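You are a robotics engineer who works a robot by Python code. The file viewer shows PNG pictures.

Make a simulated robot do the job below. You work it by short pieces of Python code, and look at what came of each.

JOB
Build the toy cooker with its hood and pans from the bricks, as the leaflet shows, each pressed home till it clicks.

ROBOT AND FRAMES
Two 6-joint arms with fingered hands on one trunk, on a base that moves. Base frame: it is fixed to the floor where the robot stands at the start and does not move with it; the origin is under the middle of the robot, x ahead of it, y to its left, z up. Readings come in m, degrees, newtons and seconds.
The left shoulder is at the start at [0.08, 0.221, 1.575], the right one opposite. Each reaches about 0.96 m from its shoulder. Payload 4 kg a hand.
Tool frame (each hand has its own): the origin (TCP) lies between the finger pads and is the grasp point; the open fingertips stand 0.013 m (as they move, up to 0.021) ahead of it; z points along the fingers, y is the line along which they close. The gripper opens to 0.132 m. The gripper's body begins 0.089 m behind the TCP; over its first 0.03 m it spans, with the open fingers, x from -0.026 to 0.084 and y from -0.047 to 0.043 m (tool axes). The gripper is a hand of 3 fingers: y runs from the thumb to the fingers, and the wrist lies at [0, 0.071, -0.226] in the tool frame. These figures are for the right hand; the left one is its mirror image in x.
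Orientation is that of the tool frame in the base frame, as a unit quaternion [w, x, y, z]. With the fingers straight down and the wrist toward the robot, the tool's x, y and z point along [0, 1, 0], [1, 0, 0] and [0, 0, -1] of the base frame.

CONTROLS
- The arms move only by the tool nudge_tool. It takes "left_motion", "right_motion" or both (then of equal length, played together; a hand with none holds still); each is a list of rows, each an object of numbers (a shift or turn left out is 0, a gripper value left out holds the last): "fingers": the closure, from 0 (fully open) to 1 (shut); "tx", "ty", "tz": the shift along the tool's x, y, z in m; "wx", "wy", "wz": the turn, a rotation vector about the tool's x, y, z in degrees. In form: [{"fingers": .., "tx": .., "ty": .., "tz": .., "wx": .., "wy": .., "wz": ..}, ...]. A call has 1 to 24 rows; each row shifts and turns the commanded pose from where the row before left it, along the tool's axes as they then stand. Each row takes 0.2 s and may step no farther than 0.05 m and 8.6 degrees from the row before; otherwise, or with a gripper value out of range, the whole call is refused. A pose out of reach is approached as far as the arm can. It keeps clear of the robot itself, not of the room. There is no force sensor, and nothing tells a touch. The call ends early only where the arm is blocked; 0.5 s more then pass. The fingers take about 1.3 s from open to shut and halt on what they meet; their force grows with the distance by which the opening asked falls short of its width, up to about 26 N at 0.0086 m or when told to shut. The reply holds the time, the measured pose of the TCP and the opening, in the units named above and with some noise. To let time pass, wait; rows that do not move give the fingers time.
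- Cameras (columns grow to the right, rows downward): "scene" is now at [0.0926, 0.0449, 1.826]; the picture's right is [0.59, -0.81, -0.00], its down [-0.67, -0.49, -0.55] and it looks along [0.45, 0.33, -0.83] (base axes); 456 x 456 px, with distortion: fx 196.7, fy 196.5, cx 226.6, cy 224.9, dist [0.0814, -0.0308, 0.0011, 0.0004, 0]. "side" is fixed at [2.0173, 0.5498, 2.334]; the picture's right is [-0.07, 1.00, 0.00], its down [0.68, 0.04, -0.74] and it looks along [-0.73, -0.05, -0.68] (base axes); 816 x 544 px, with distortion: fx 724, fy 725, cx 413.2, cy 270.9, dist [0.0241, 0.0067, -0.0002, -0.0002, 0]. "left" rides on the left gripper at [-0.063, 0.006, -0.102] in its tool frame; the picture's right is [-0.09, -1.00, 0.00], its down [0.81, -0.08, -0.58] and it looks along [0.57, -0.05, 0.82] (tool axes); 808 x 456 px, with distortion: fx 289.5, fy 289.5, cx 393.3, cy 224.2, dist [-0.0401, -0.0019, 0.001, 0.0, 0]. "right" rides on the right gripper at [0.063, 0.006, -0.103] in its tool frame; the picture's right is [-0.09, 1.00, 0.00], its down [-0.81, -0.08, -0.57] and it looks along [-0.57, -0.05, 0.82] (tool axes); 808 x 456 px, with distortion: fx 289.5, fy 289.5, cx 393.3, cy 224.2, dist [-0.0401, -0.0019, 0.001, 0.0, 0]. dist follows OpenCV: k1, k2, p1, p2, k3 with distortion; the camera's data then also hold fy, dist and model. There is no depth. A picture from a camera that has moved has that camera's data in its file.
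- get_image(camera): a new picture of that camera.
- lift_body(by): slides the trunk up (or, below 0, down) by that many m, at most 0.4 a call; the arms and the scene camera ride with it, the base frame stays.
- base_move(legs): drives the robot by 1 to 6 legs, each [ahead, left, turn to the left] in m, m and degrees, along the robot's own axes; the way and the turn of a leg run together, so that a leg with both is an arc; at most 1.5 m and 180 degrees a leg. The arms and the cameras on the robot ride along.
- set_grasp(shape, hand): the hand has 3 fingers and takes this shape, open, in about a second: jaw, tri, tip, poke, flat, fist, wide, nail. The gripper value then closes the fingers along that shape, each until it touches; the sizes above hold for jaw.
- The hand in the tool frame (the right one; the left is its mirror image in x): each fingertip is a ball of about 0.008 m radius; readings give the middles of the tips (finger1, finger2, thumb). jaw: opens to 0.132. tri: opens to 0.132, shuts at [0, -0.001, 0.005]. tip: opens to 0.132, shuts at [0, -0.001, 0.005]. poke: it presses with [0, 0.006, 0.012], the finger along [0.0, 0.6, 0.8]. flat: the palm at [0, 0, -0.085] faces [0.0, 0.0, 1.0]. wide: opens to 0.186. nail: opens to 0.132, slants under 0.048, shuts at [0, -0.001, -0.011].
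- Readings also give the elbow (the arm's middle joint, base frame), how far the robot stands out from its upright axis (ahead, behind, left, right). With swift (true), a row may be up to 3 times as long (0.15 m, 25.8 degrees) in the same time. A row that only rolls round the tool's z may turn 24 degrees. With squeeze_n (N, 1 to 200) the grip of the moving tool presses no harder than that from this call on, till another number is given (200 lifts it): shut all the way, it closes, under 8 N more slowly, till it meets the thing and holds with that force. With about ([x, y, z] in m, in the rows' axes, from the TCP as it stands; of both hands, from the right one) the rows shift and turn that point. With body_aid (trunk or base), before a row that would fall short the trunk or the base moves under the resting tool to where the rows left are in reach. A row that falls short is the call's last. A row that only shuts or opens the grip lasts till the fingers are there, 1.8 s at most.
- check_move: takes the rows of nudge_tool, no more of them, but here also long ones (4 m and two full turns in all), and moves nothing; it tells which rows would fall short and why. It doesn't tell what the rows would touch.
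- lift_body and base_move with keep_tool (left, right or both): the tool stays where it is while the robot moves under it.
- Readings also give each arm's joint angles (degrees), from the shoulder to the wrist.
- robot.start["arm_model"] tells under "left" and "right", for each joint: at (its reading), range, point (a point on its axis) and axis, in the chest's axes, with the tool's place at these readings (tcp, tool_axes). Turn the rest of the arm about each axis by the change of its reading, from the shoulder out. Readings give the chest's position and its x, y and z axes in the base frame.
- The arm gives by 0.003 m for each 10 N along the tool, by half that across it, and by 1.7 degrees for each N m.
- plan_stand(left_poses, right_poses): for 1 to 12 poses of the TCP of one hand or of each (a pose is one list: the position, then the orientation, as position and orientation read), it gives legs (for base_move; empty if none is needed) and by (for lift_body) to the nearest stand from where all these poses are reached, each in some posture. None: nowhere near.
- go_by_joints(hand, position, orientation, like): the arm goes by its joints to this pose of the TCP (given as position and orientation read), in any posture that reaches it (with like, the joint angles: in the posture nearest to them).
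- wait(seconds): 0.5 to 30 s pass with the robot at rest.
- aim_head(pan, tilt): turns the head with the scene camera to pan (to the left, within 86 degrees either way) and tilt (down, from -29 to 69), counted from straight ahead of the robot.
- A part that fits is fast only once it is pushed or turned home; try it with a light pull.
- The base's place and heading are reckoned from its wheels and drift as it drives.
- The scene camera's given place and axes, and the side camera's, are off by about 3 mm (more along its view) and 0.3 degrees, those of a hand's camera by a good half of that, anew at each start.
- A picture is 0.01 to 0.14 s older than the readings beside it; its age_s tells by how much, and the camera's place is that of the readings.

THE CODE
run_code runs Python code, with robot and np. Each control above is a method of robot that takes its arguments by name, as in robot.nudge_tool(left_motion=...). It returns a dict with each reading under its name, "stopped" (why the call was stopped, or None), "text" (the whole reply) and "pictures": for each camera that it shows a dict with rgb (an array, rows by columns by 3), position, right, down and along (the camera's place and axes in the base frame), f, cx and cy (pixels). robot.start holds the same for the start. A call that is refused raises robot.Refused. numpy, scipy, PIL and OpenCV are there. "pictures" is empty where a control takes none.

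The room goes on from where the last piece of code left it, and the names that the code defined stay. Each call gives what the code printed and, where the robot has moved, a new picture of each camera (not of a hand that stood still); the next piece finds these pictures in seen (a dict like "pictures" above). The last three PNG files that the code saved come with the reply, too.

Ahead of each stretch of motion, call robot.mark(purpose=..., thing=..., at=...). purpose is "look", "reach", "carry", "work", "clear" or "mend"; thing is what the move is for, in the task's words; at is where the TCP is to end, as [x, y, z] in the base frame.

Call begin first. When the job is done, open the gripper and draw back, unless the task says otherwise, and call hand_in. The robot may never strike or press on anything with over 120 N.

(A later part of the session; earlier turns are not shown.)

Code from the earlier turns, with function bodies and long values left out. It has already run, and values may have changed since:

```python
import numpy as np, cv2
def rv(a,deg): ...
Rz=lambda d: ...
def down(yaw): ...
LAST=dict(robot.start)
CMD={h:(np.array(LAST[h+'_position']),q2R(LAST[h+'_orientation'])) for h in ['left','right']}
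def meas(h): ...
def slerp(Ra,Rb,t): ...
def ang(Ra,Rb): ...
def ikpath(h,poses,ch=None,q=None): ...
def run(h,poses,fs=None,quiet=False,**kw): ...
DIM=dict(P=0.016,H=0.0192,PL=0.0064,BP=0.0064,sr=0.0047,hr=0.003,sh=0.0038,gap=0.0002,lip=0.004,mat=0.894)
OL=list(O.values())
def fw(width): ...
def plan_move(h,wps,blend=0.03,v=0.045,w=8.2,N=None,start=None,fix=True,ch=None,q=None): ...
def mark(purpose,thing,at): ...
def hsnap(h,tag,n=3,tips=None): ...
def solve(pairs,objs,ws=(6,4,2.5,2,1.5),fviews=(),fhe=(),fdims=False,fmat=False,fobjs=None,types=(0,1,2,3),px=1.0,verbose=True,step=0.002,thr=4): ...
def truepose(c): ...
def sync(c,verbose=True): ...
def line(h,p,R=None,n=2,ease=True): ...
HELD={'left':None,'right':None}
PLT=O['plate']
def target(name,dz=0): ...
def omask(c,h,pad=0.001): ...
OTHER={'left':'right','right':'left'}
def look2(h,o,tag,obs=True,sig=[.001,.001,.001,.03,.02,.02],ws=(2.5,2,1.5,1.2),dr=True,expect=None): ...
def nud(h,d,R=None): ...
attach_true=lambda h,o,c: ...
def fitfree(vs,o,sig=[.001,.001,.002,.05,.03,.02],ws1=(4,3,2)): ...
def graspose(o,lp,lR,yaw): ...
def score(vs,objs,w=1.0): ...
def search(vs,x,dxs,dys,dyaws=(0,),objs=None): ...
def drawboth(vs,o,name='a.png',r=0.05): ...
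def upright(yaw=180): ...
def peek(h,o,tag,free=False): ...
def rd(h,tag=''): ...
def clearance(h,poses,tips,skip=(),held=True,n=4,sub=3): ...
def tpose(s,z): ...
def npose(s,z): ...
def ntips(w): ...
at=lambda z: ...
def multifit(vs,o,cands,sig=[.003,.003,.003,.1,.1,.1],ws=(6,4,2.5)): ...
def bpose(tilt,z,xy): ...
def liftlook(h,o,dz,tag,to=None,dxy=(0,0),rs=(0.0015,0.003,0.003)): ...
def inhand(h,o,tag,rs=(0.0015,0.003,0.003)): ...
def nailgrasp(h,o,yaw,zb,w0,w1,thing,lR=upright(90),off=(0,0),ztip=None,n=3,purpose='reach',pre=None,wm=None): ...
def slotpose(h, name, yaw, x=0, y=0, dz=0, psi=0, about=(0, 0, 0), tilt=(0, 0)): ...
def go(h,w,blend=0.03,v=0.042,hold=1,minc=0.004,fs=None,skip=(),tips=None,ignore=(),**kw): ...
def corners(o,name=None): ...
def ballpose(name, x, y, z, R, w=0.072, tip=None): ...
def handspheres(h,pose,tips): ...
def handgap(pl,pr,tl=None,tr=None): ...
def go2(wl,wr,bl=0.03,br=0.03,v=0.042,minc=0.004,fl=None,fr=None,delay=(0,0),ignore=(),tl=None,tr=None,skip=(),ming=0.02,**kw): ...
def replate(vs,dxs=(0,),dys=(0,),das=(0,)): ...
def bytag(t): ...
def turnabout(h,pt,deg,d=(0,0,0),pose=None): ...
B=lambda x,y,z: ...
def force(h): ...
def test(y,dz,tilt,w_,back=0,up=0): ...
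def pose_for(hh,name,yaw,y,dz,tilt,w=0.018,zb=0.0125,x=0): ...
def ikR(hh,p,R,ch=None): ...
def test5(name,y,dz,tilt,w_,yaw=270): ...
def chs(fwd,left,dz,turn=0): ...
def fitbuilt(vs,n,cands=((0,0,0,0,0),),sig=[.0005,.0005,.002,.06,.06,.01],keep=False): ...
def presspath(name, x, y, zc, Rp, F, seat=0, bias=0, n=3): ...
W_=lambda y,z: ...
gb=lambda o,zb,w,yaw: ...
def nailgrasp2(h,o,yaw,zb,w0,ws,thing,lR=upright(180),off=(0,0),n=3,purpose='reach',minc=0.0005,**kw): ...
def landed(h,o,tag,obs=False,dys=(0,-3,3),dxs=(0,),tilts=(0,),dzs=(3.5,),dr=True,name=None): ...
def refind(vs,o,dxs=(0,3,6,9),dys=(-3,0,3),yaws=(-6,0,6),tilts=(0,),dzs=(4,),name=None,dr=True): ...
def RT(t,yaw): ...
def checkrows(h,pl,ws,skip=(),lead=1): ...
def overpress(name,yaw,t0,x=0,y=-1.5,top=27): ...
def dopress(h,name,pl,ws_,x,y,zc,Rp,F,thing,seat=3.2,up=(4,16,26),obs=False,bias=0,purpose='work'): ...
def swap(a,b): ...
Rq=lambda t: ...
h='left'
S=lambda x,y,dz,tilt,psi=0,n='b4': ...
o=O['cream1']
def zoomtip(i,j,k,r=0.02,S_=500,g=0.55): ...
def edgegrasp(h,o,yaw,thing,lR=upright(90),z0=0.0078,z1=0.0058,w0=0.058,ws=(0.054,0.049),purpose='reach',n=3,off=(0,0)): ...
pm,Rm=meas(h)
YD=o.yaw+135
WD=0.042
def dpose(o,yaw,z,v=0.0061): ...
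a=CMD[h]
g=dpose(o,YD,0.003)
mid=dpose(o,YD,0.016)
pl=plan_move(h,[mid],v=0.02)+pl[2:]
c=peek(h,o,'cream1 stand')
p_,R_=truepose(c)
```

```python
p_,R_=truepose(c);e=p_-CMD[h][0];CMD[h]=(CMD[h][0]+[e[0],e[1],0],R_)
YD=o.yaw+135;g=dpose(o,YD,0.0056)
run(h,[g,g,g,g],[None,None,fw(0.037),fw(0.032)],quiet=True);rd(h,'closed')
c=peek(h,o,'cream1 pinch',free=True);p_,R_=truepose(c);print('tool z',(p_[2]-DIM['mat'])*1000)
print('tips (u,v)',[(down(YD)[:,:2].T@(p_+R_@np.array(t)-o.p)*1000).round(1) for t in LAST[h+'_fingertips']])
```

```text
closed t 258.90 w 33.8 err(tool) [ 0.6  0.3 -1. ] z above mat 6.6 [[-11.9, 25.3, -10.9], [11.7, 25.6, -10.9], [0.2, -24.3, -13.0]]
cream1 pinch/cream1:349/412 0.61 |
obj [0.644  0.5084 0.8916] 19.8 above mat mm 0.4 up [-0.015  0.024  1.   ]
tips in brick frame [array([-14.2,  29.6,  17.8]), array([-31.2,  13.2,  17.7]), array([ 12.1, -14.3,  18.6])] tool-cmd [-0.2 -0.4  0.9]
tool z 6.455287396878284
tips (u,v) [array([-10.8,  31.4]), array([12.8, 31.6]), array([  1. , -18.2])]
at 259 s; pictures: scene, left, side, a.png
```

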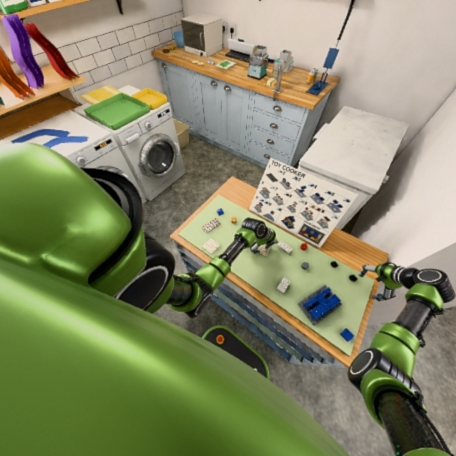

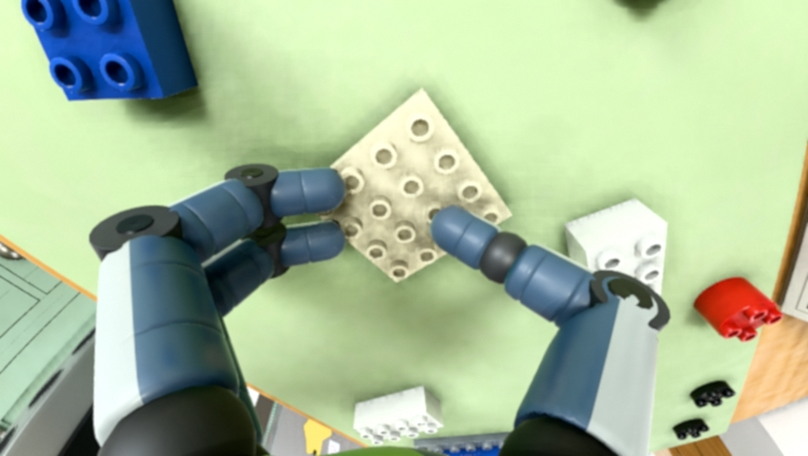

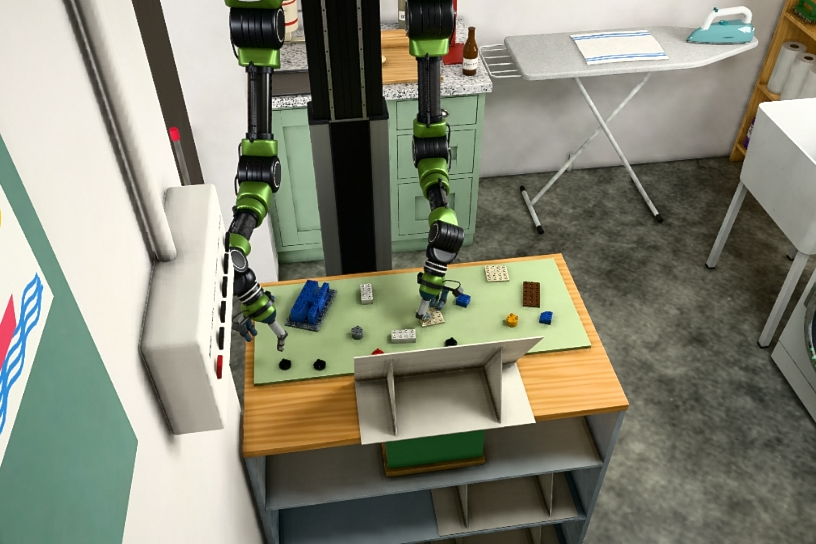

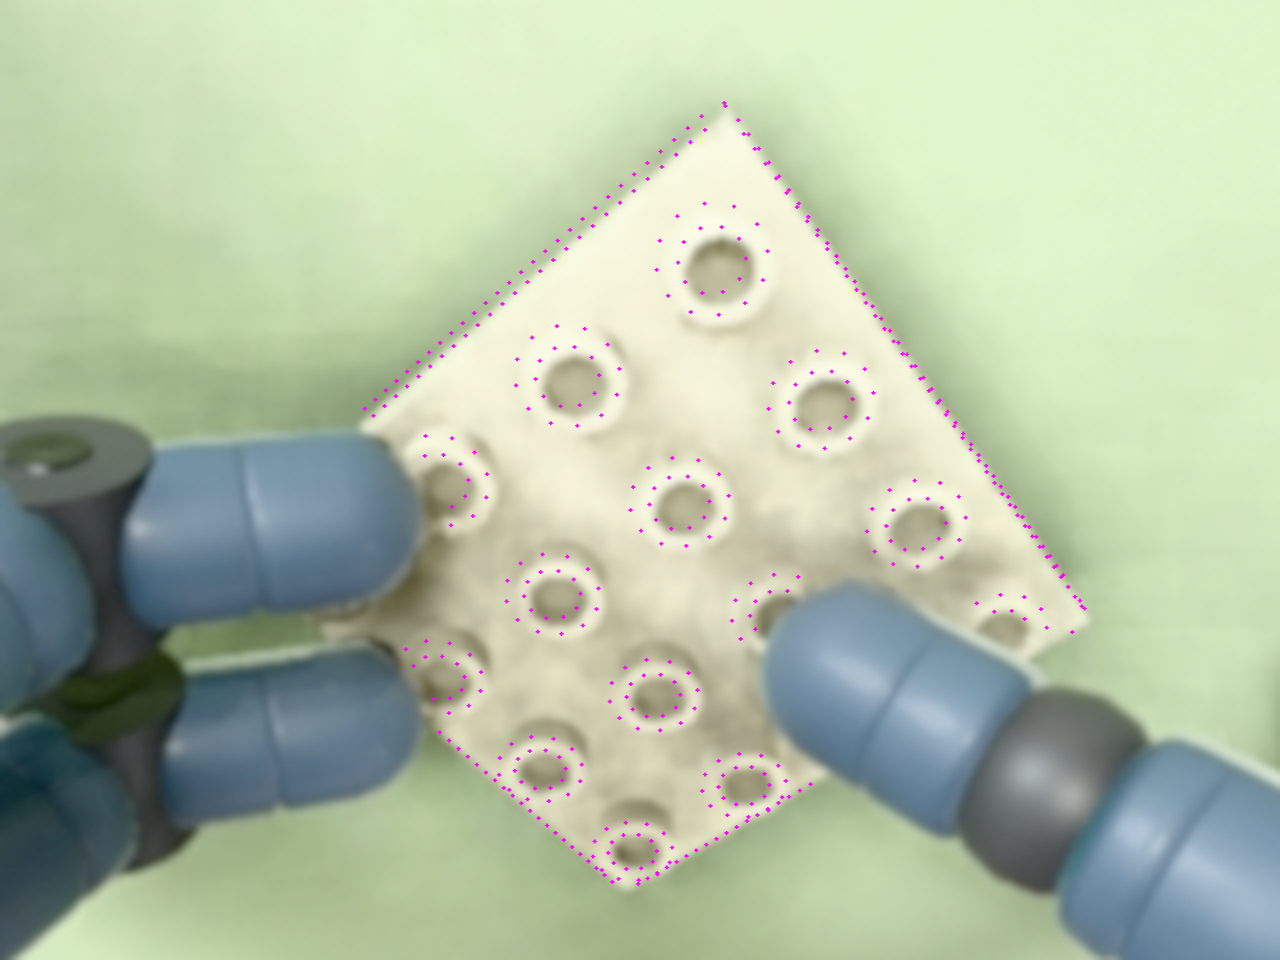

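```python
o.R=Rz(19.2);o.p[2]=DIM['mat'];search([c],o,(-1,0,1),(-1,0,1));solve([(c,[o])],OL,ws=(2,1.5),fobjs={o:None})
print('tips (u,v,z)',[(down(YD).T@(p_+R_@np.array(t)-o.p)*1000).round(1) for t in LAST[h+'_fingertips']])
pm,Rm=meas(h);HELD[h]=(o,Rm.T@(o.p-pm),Rm.T@o.R);o.state='held'
mark('carry','cream 4x4 plate',target('cream1')[0]+[0,0,0.008])
run(h,[nud(h,(0,0,z)) for z in(2.5,6.5,12)],quiet=True);rd(h,'lifted')
c=inhand(h,o,'cream1 lift3',(0.002,0.003,0.012))
```

```text
search cream1 0.65 [0.6442 0.5075 0.8913] 19.5
cream1 pinch/cream1:382/411 0.22 |
tips (u,v,z) [array([-11.4,  31.9, -17.3]), array([ 12.2,  32.1, -17.5]), array([  0.4, -17.7, -19.4])]
lifted t 259.90 w 33.8 err(tool) [ 1.2 -0.2  0.9] z above mat 16.7 [[-11.9, 25.3, -10.9], [11.7, 25.6, -10.9], [0.2, -24.3, -13.0]]
cream1 lift3/cream1:400/412 0.21 |
cream1 in tool mm [-0.45 -6.88  6.53] z-axis tilt [ 0.49 -0.44] yaw -135.04
score 0.64 above mat 10.3
tips in brick frame [array([-14.6,  31.1,  17.1]), array([-31.5,  14.6,  17.3]), array([ 11.9, -12.6,  19.7])] tool-cmd [0. 0. 0.]
at 260 s; pictures: scene, left, side, a.png
```

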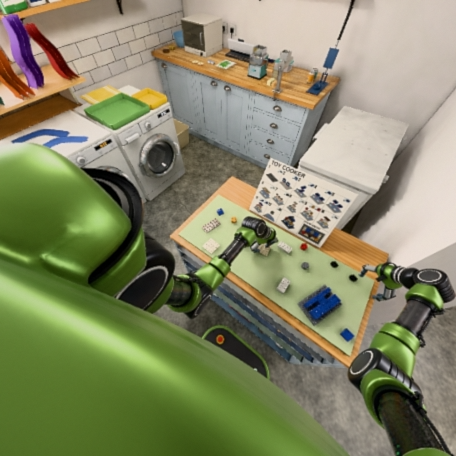

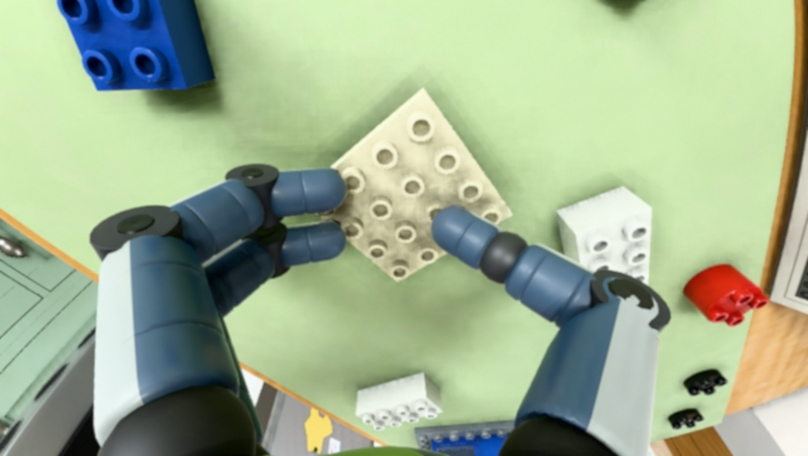

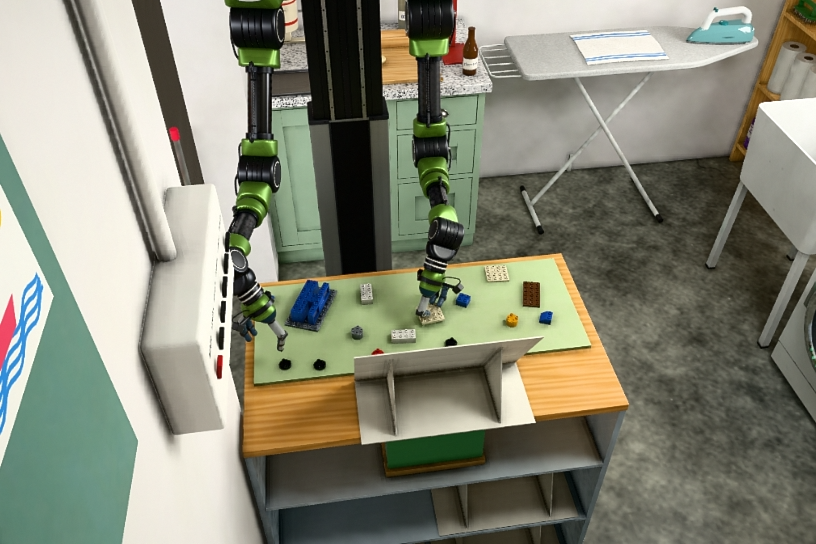

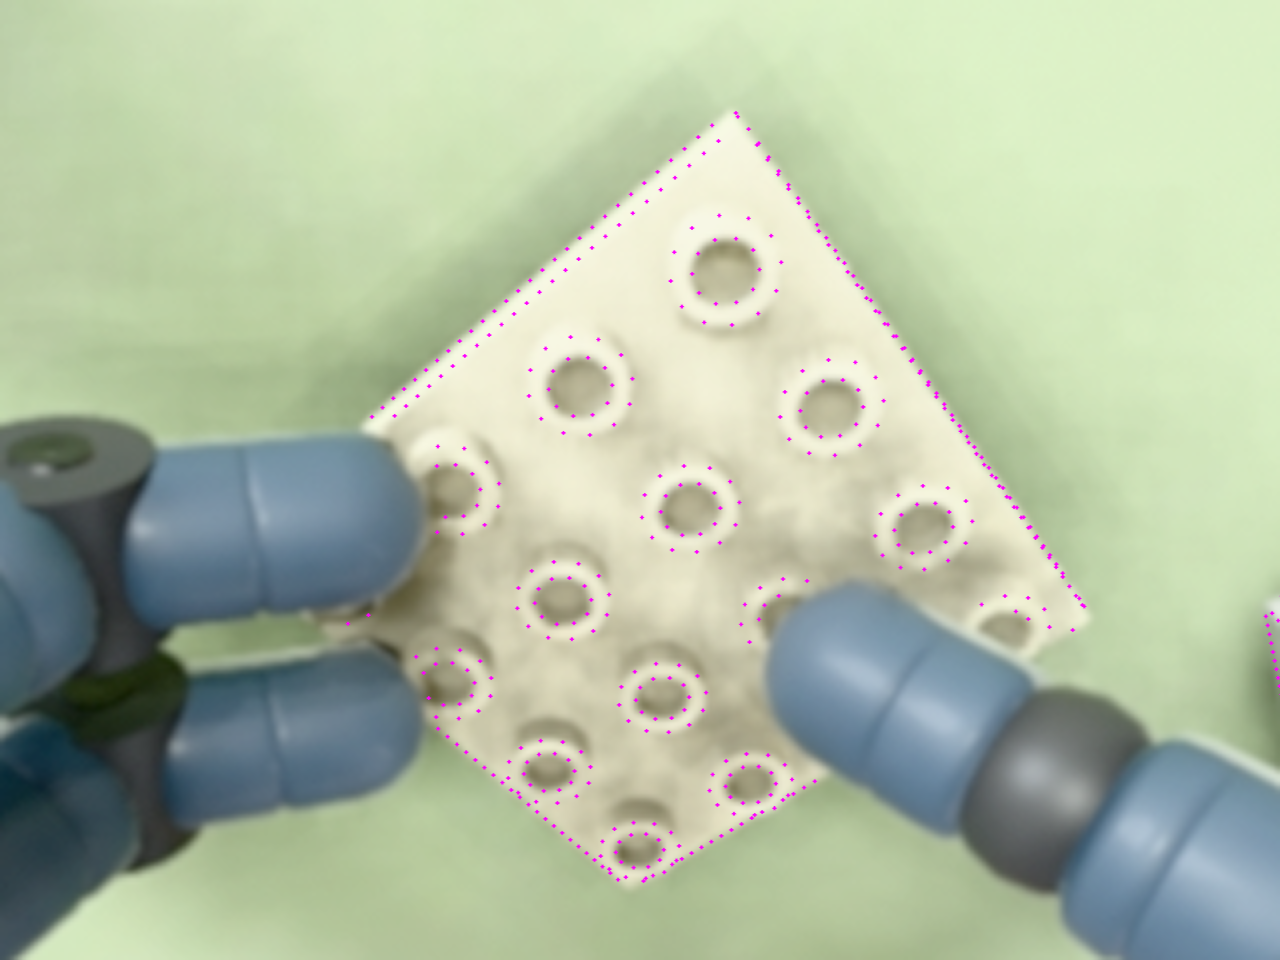

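```python
YL=PLT.yaw+135
S=lambda x,y,dz,psi=0,n='cream1':slotpose(h,n,YL,x,y,dz,psi)
w=[(CMD[h][0]+[0,-0.03,0.035],CMD[h][1]),S(-5,75,24,8),S(0,0,18),S(0,0,9.5)]
pl=plan_move(h,w,blend=0.025,v=0.038);print(handgap(pl,[CMD['right']]))
ok=go(h,w,blend=0.025,v=0.038,minc=0.002)
if ok: vs=look2(h,o,'cream1 hover');corners(o);rd(h)
```

```text
(np.float64(0.07666533369876616), 9)
left 12 rows; max err 0.0000 q4 min 72 q6 min -63.3 q7 [141. 145.] bad rows [] z min 0.924
clear mm: b3 5.3 held@10.0 | L2 5.3 held@10.0 | win2 5.3 held@10.0 | b4 17.0 held@10.0
left t=263.4 pos [0.6591 0.1755 0.953 ] err mm [ 1.3 -0.9  1. ] rot err [ 0.03 -0.11 -0.13] grip 0.0337 q [-39.3, 20.6, 0.0, 72.6, 21.7, -58.2, 145.7] chest z 1.5344 stopped None
cream1 hover/cream1:398/414 0.26 | cream1 hover/plate:414/420 0.55 | cream1 hover obs/cream1:376/383 0.28 | cream1 hover obs/plate:659/672 0.30 |
ERR (array([ 1.91, -2.13,  9.81]), array([ 0.32, -0.01,  0.08])) sd [0.12 0.16 0.11] | plate [0.6307 0.1767 0.8913] -11.08 | tool-cmd (plate axes) [ 1.93 -2.39  0.38] in tool [-0.5  -6.95  6.62]
corners [[-29.92, -34.05, 9.62], [33.84, -33.96, 9.64], [-30.01, 29.71, 9.98], [33.75, 29.8, 9.99], [-29.92, -34.09, 16.02], [33.84, -34.0, 16.04], [-30.01, 29.67, 16.38], [33.75, 29.76, 16.39]]
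 t 263.40 w 33.7 err(tool) [-0.6 -1.5 -0.9] z above mat 61.7 [[-11.9, 25.3, -10.9], [11.7, 25.6, -10.9], [0.2, -24.3, -13.0]]
at 263 s; pictures: scene, left, side, a.png
```

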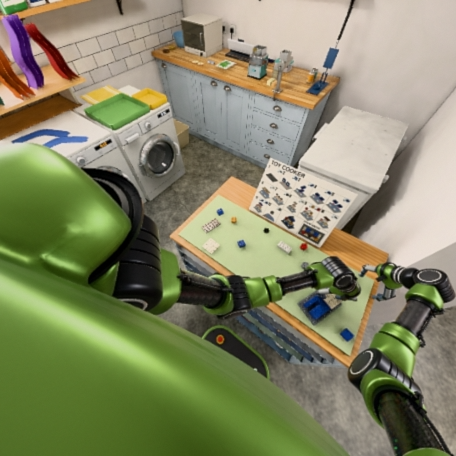

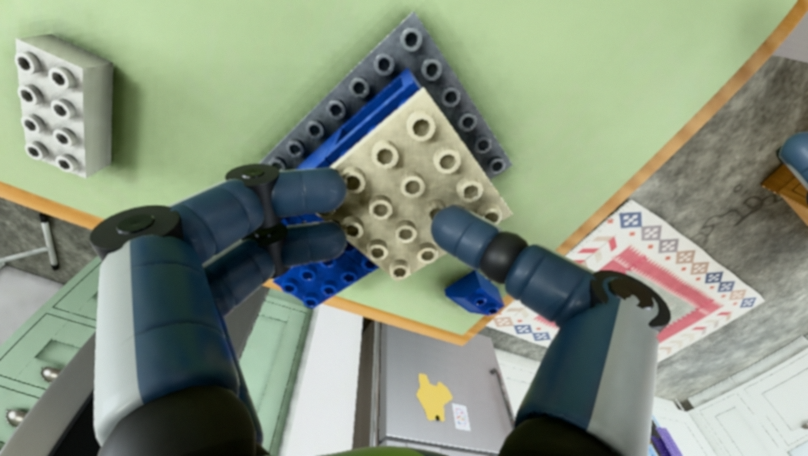

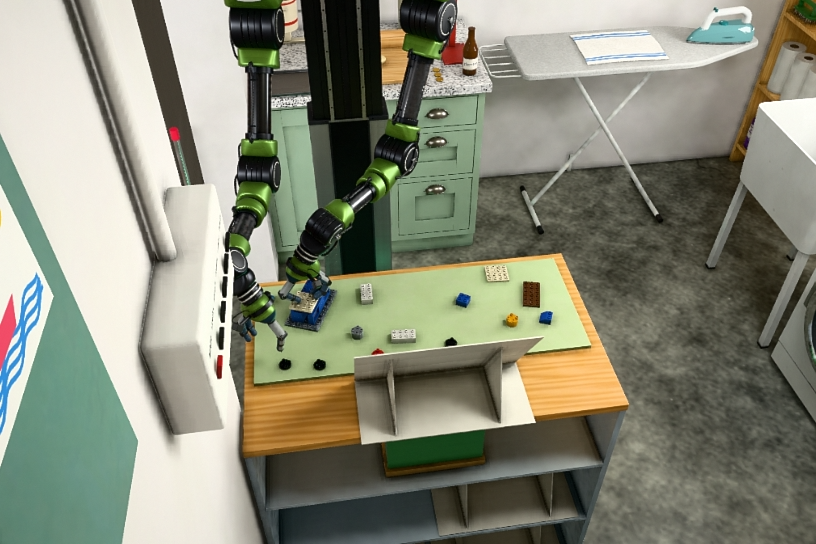

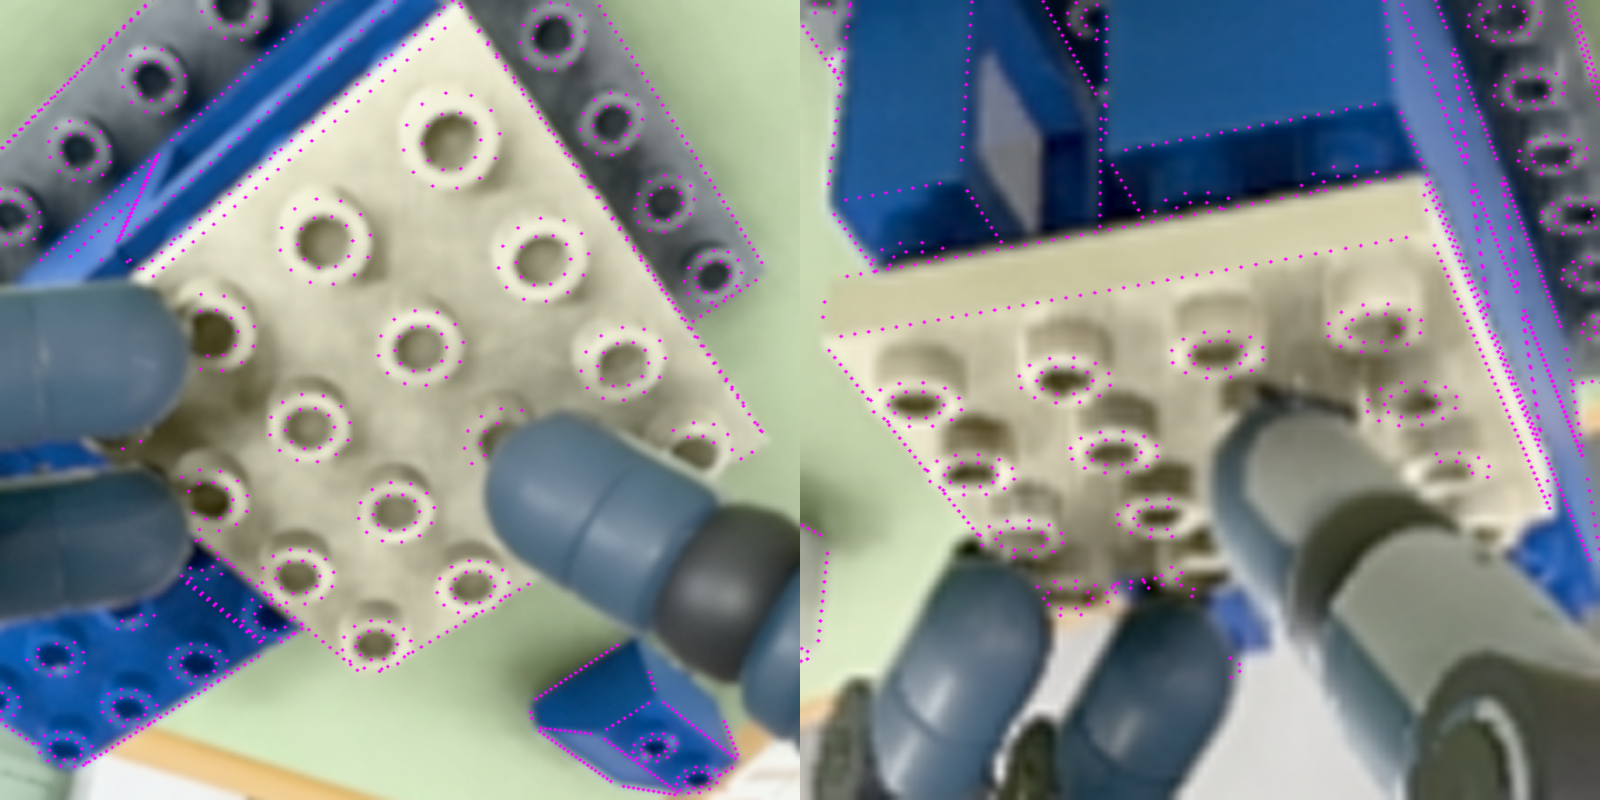

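```python
attach_true(h,o,vs[0]);sync(vs[0])
run(h,[S(0,0,7.5),S(0,0,5.2)]);vs=look2(h,o,'cream1 low');corners(o)
```

```text
true-cmd mm [ 1.44 -2.72  0.38] deg [ 0.03 -0.2  -0.01] | true-meas [ 0.15 -1.81 -0.57]
left t=264.1 pos [0.6572 0.1769 0.947 ] err mm [-0.6  0.7 -0.8] rot err [ 0.31  0.01 -0.04] grip 0.0337 q [-39.1, 20.2, 0.0, 72.4, 22.0, -57.8, 145.3] chest z 1.5344 stopped None
cream1 low/cream1:398/414 0.22 | cream1 low/plate:407/411 0.57 | cream1 low obs/cream1:350/355 0.24 | cream1 low obs/plate:661/672 0.29 |
ERR (array([-0.46,  0.5 ,  4.99]), array([0.25, 0.07, 0.07])) sd [0.12 0.16 0.11] | plate [0.6307 0.1767 0.8913] -11.1 | tool-cmd (plate axes) [-0.39  0.42 -0.16] in tool [-0.48 -6.92  6.64]
corners [[-32.3, -31.41, 4.89], [31.46, -31.34, 4.82], [-32.38, 32.35, 5.17], [31.38, 32.42, 5.09], [-32.29, -31.44, 11.29], [31.47, -31.37, 11.22], [-32.37, 32.32, 11.57], [31.39, 32.39, 11.49]]
at 264 s; pictures: scene, left, side, a.png
```

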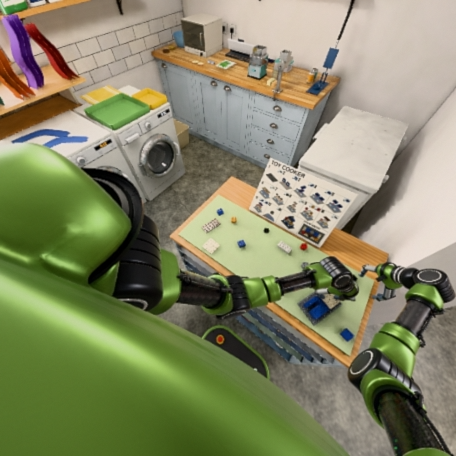

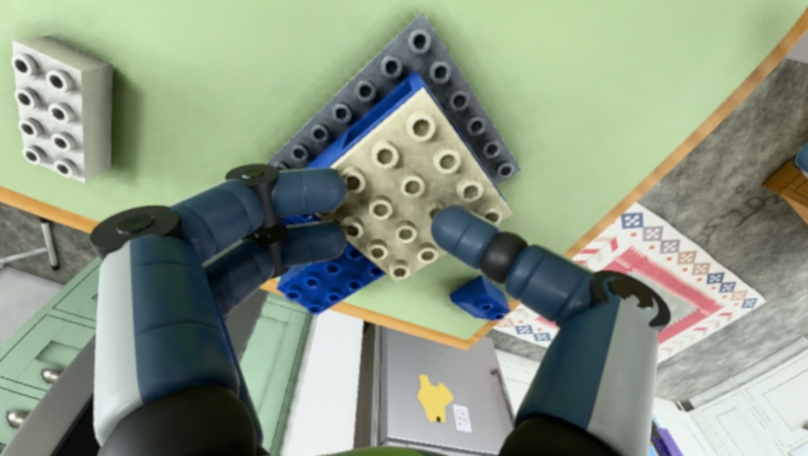

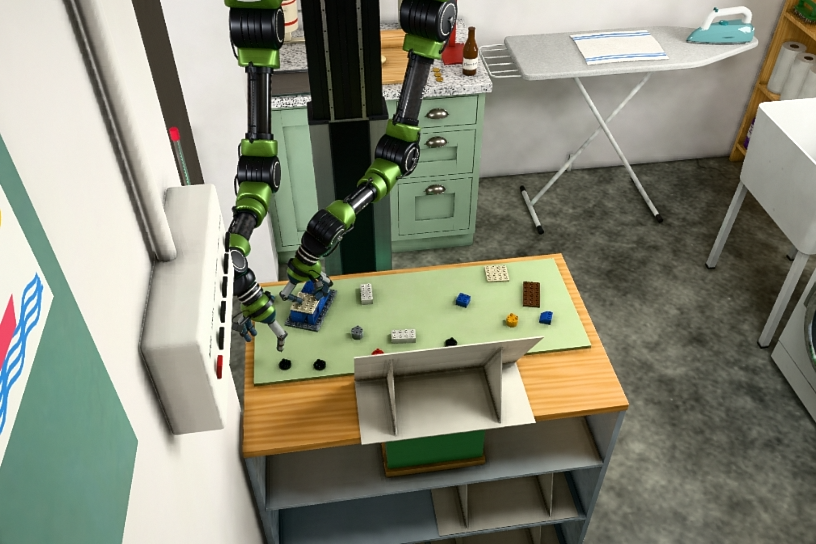

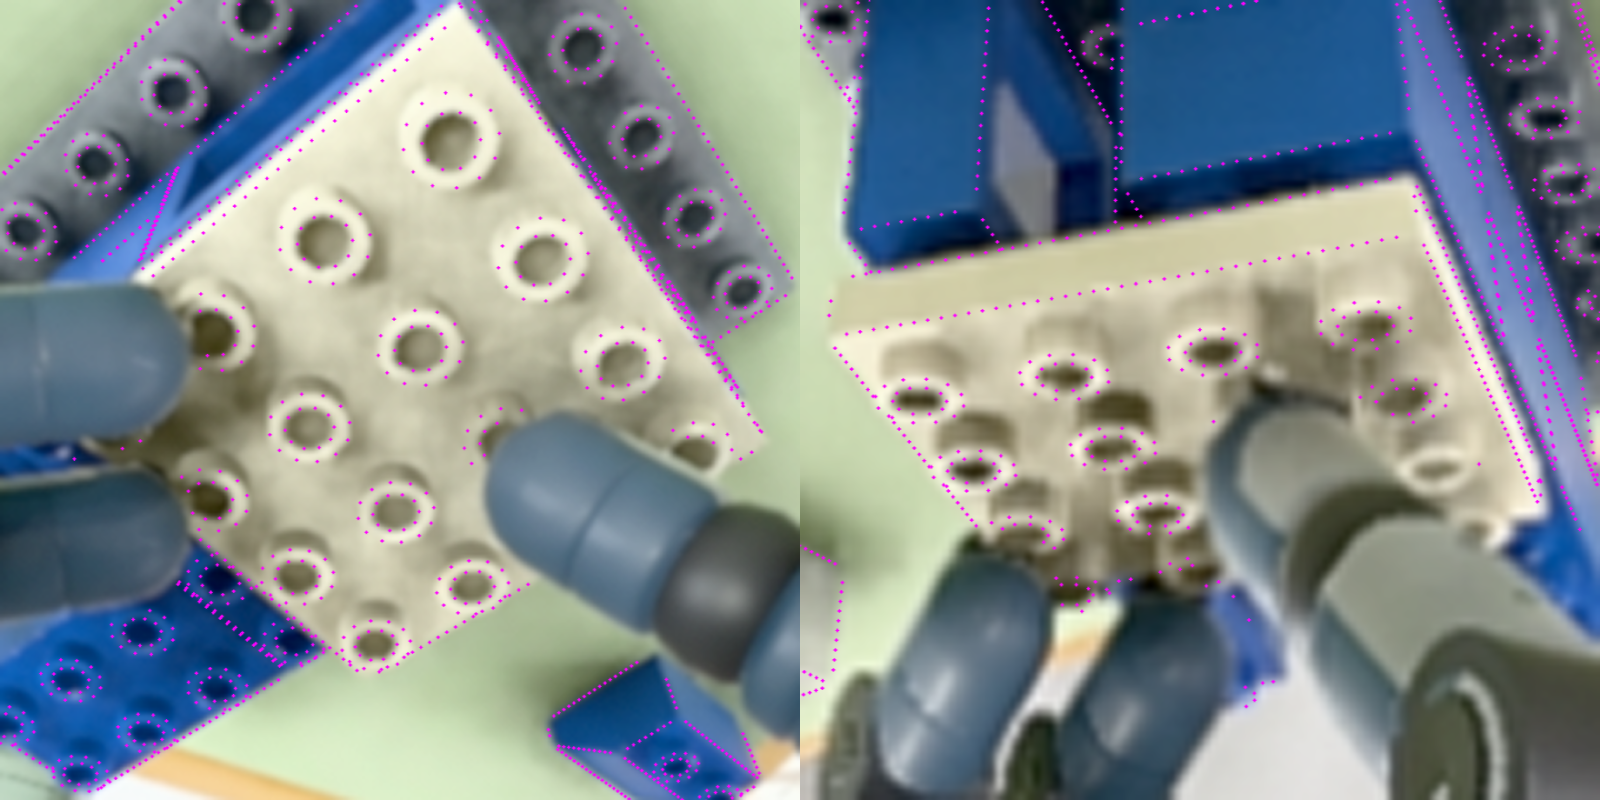

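```python
attach_true(h,o,vs[0]);sync(vs[0])
run(h,[S(0,0,4.6),S(0,0,3),S(0,0,1.5)]);vs=look2(h,o,'cream1 set',expect=target('cream1',0.0033));corners(o);rd(h)
```

```text
true-cmd mm [-0.3   0.49 -0.16] deg [ 0.33 -0.08  0.08] | true-meas [ 0.3  -0.23  0.64]
left t=264.9 pos [0.6586 0.1775 0.947 ] err mm [0.7 1.4 2.9] rot err [-0.46  0.03 -0.05] grip 0.0338 q [-38.9, 20.1, 0.0, 72.2, 22.9, -57.2, 144.7] chest z 1.5345 stopped None
cream1 set/cream1:398/414 0.27 | cream1 set/plate:392/410 0.54 | cream1 set obs/cream1:324/325 0.26 | cream1 set obs/plate:660/672 0.29 |
ERR (array([0.11, 0.21, 3.93]), array([-0.31,  0.19,  0.12])) sd [0.12 0.16 0.11] | plate [0.6307 0.1766 0.8913] -11.13 | tool-cmd (plate axes) [0.07 0.27 2.36] in tool [-0.38 -7.01  6.63]
corners [[-31.7, -31.74, 4.21], [32.06, -31.61, 4.0], [-31.84, 32.02, 3.86], [31.92, 32.15, 3.65], [-31.68, -31.71, 10.61], [32.08, -31.57, 10.4], [-31.82, 32.05, 10.26], [31.94, 32.19, 10.05]]
 t 264.90 w 33.8 err(tool) [-1.3  0.7 -2.9] z above mat 55.7 [[-11.9, 25.3, -10.9], [11.7, 25.6, -10.9], [0.2, -24.3, -13.0]]
at 265 s; pictures: scene, side, a.png
```

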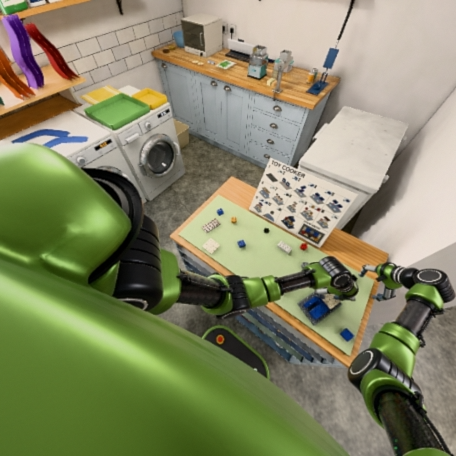

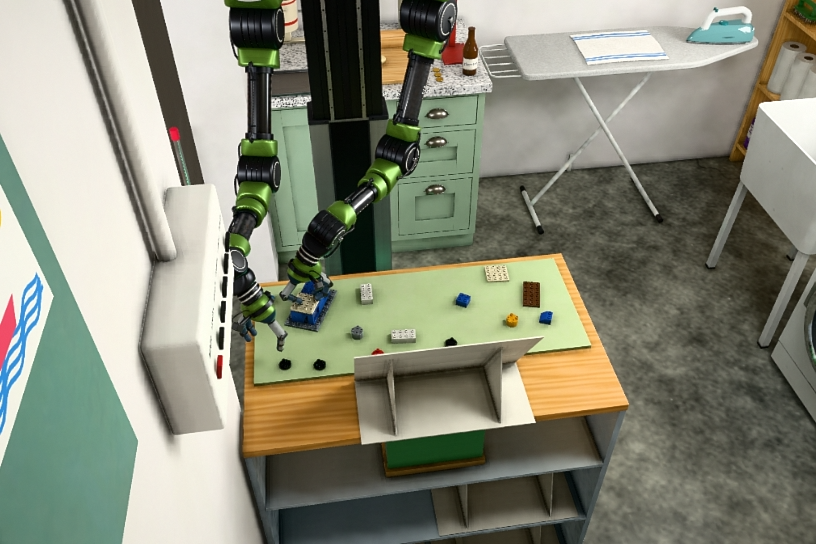

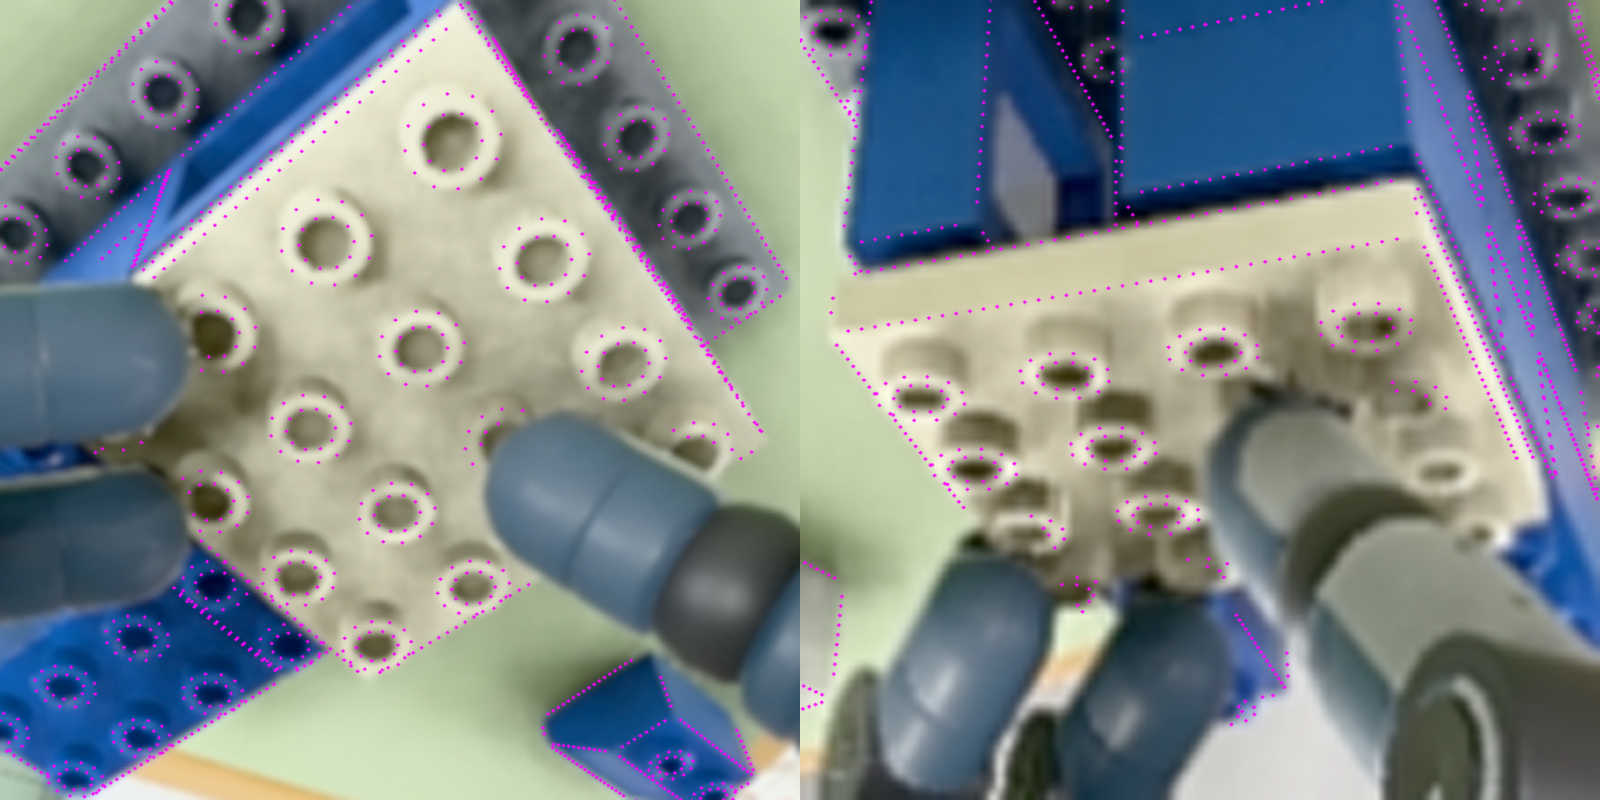

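```python
p_,R_=CMD[h];mark('work','cream 4x4 plate',p_-[0,0,0.007])
run(h,[nud(h,(-0.1,-0.2,-z)) for z in(2.5,5,7.5)]);rd(h);print('F',force(h));vs=look2(h,o,'cream1 set2',expect=target('cream1',0.002),sig=[.0005,.0005,.003,.05,.05,.02],ws=(4,2.5,1.5,1.2));corners(o)
```

```text
left t=266.0 pos [0.6575 0.1759 0.9448] err mm [-0.2 -0.   8.2] rot err [-0.72 -0.29 -0.05] grip 0.0349 q [-38.8, 20.3, 0.0, 71.5, 23.2, -56.5, 144.2] chest z 1.5365 stopped None
 t 266.00 w 34.9 err(tool) [ 0.3 -0.1 -8.2] z above mat 53.5 [[-11.9, 25.3, -10.9], [11.7, 25.6, -10.9], [-0.2, -24.5, -14.4]]
F 27.284703788142593
cream1 set2/cream1:395/407 0.25 | cream1 set2/plate:396/407 0.55 | cream1 set2 obs/cream1:185/187 0.23 | cream1 set2 obs/plate:656/666 0.29 |
ERR (array([0.15, 0.13, 3.58]), array([-0.35,  0.14,  0.04])) sd [0.11 0.16 0.12] | plate [0.6306 0.1765 0.8913] -11.16 | tool-cmd (plate axes) [ 0.74 -0.24  8.24] in tool [-0.31 -6.29  5.37]
corners [[-31.71, -31.77, 3.86], [32.05, -31.73, 3.7], [-31.75, 31.99, 3.47], [32.01, 32.03, 3.31], [-31.69, -31.73, 10.26], [32.07, -31.69, 10.1], [-31.74, 32.03, 9.87], [32.02, 32.07, 9.71]]
at 266 s; pictures: scene, side, a.png
```

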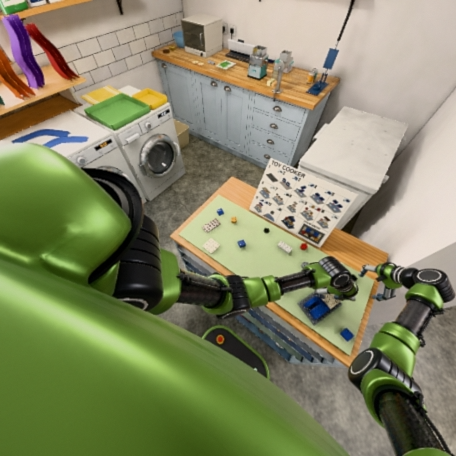

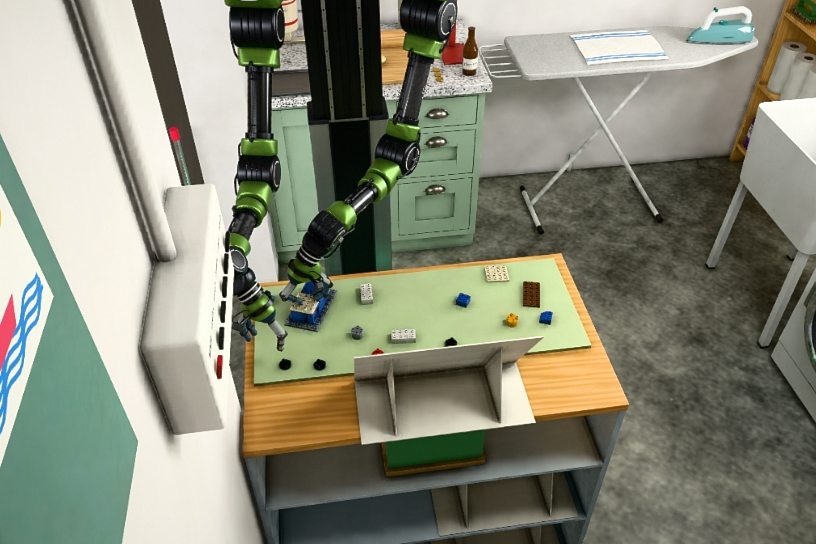

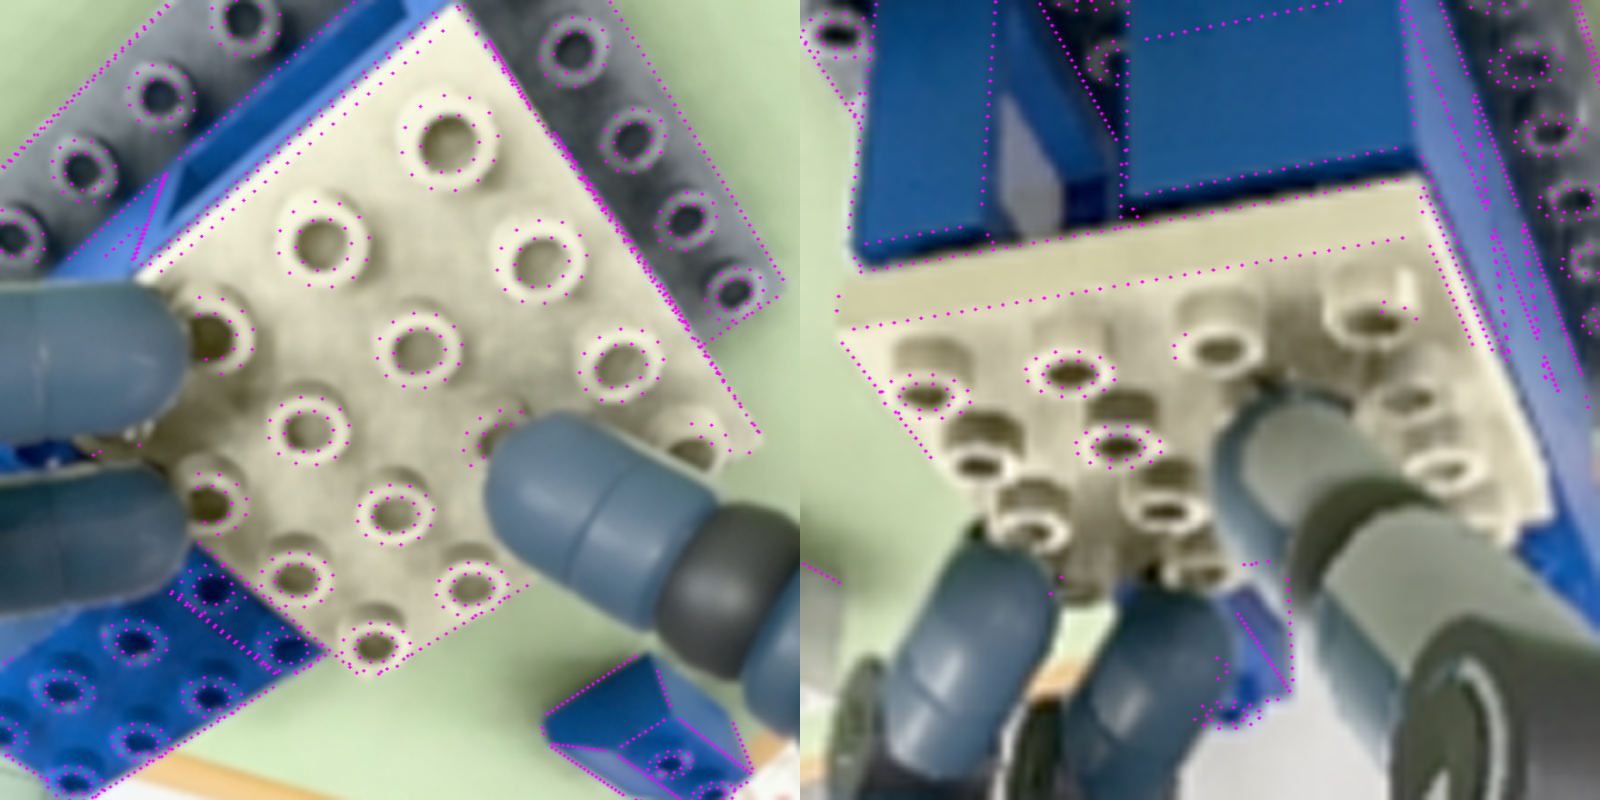

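```python
run(h,[nud(h,(0,0,-z)) for z in(2.5,5,7.5)]);rd(h);print('F',force(h))
def omask2(c2,h):
    sv=CMD[h];CMD[h]=meas(h);m=omask(c2,h);CMD[h]=sv;return m
def look3(h,o,tag,dzs=(0,1.7,3.4),tilts=((0,0),(3,0),(-3,0),(0,3),(0,-3)),obs=True,name=None):
    name=name or o.name;vs=[hsnap(h,tag)]
    if obs: c2=hsnap(OTHER[h],tag+' obs');c2['mask']=c2['mask']|omask2(c2,h);vs.append(c2)
    o.parent=None;st=o.state;o.state='held';o.p,o.R=target(name,0.002);replate(vs);p,R=target(name)
    c_=[(p+[0,0,dz/1000],PLT.R@rv([1,0,0],a+1e-9)@rv([0,1,0],b+1e-9)@PLT.R.T@R) for dz in dzs for a,b in tilts if (a==0 and b==0) or 0<dz<3]
    multifit(vs,o,c_,sig=[.0005,.0005,.003,.06,.06,.01],ws=(3,2));fitfree(vs,o,sig=[.0005,.0005,.001,.03,.03,.01],ws1=(2,));print('score %.2f'%score(vs,[o]));corners(o,name);drawboth(vs,o);o.state=st;return vs
vs=look3(h,o,'cream1 set3')
```

```text
left t=267.1 pos [0.6584 0.1765 0.9434] err mm [ 0.7  0.6 14.3] rot err [-0.87 -0.58 -0.01] grip 0.0362 q [-38.8, 20.5, 0.0, 70.7, 23.5, -55.8, 143.8] chest z 1.5352 stopped None
 t 267.10 w 36.2 err(tool) [ -0.8  -0.4 -14.3] z above mat 52.1 [[-12.4, 25.8, -11.9], [12.2, 26.1, -11.7], [0.0, -23.6, -14.6]]
F 47.61803712138524
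search plate 0.67 [0.6309 0.1766 0.8913] -11.1
plate [0.6307 0.177  0.8913] -11.03 score 0.64
cream1 set3/cream1:402/413 0.27 | cream1 set3 obs/cream1:339/340 0.24 |
cream1 set3/cream1:398/413 0.25 | cream1 set3 obs/cream1:335/339 0.23 |
ERR cream1 (array([ 0.22, -0.03,  3.15]), array([-0.57,  0.17, -0.02])) sd [0.11 0.15 0.11] plate [0.6308 0.177  0.8913] -11.04
score 0.67
corners [[-31.67, -31.89, 3.56], [32.09, -31.92, 3.38], [-31.65, 31.87, 2.93], [32.11, 31.84, 2.75], [-31.65, -31.83, 9.96], [32.11, -31.86, 9.78], [-31.63, 31.93, 9.33], [32.13, 31.9, 9.15]]
at 267 s; pictures: scene, side, a.png
```

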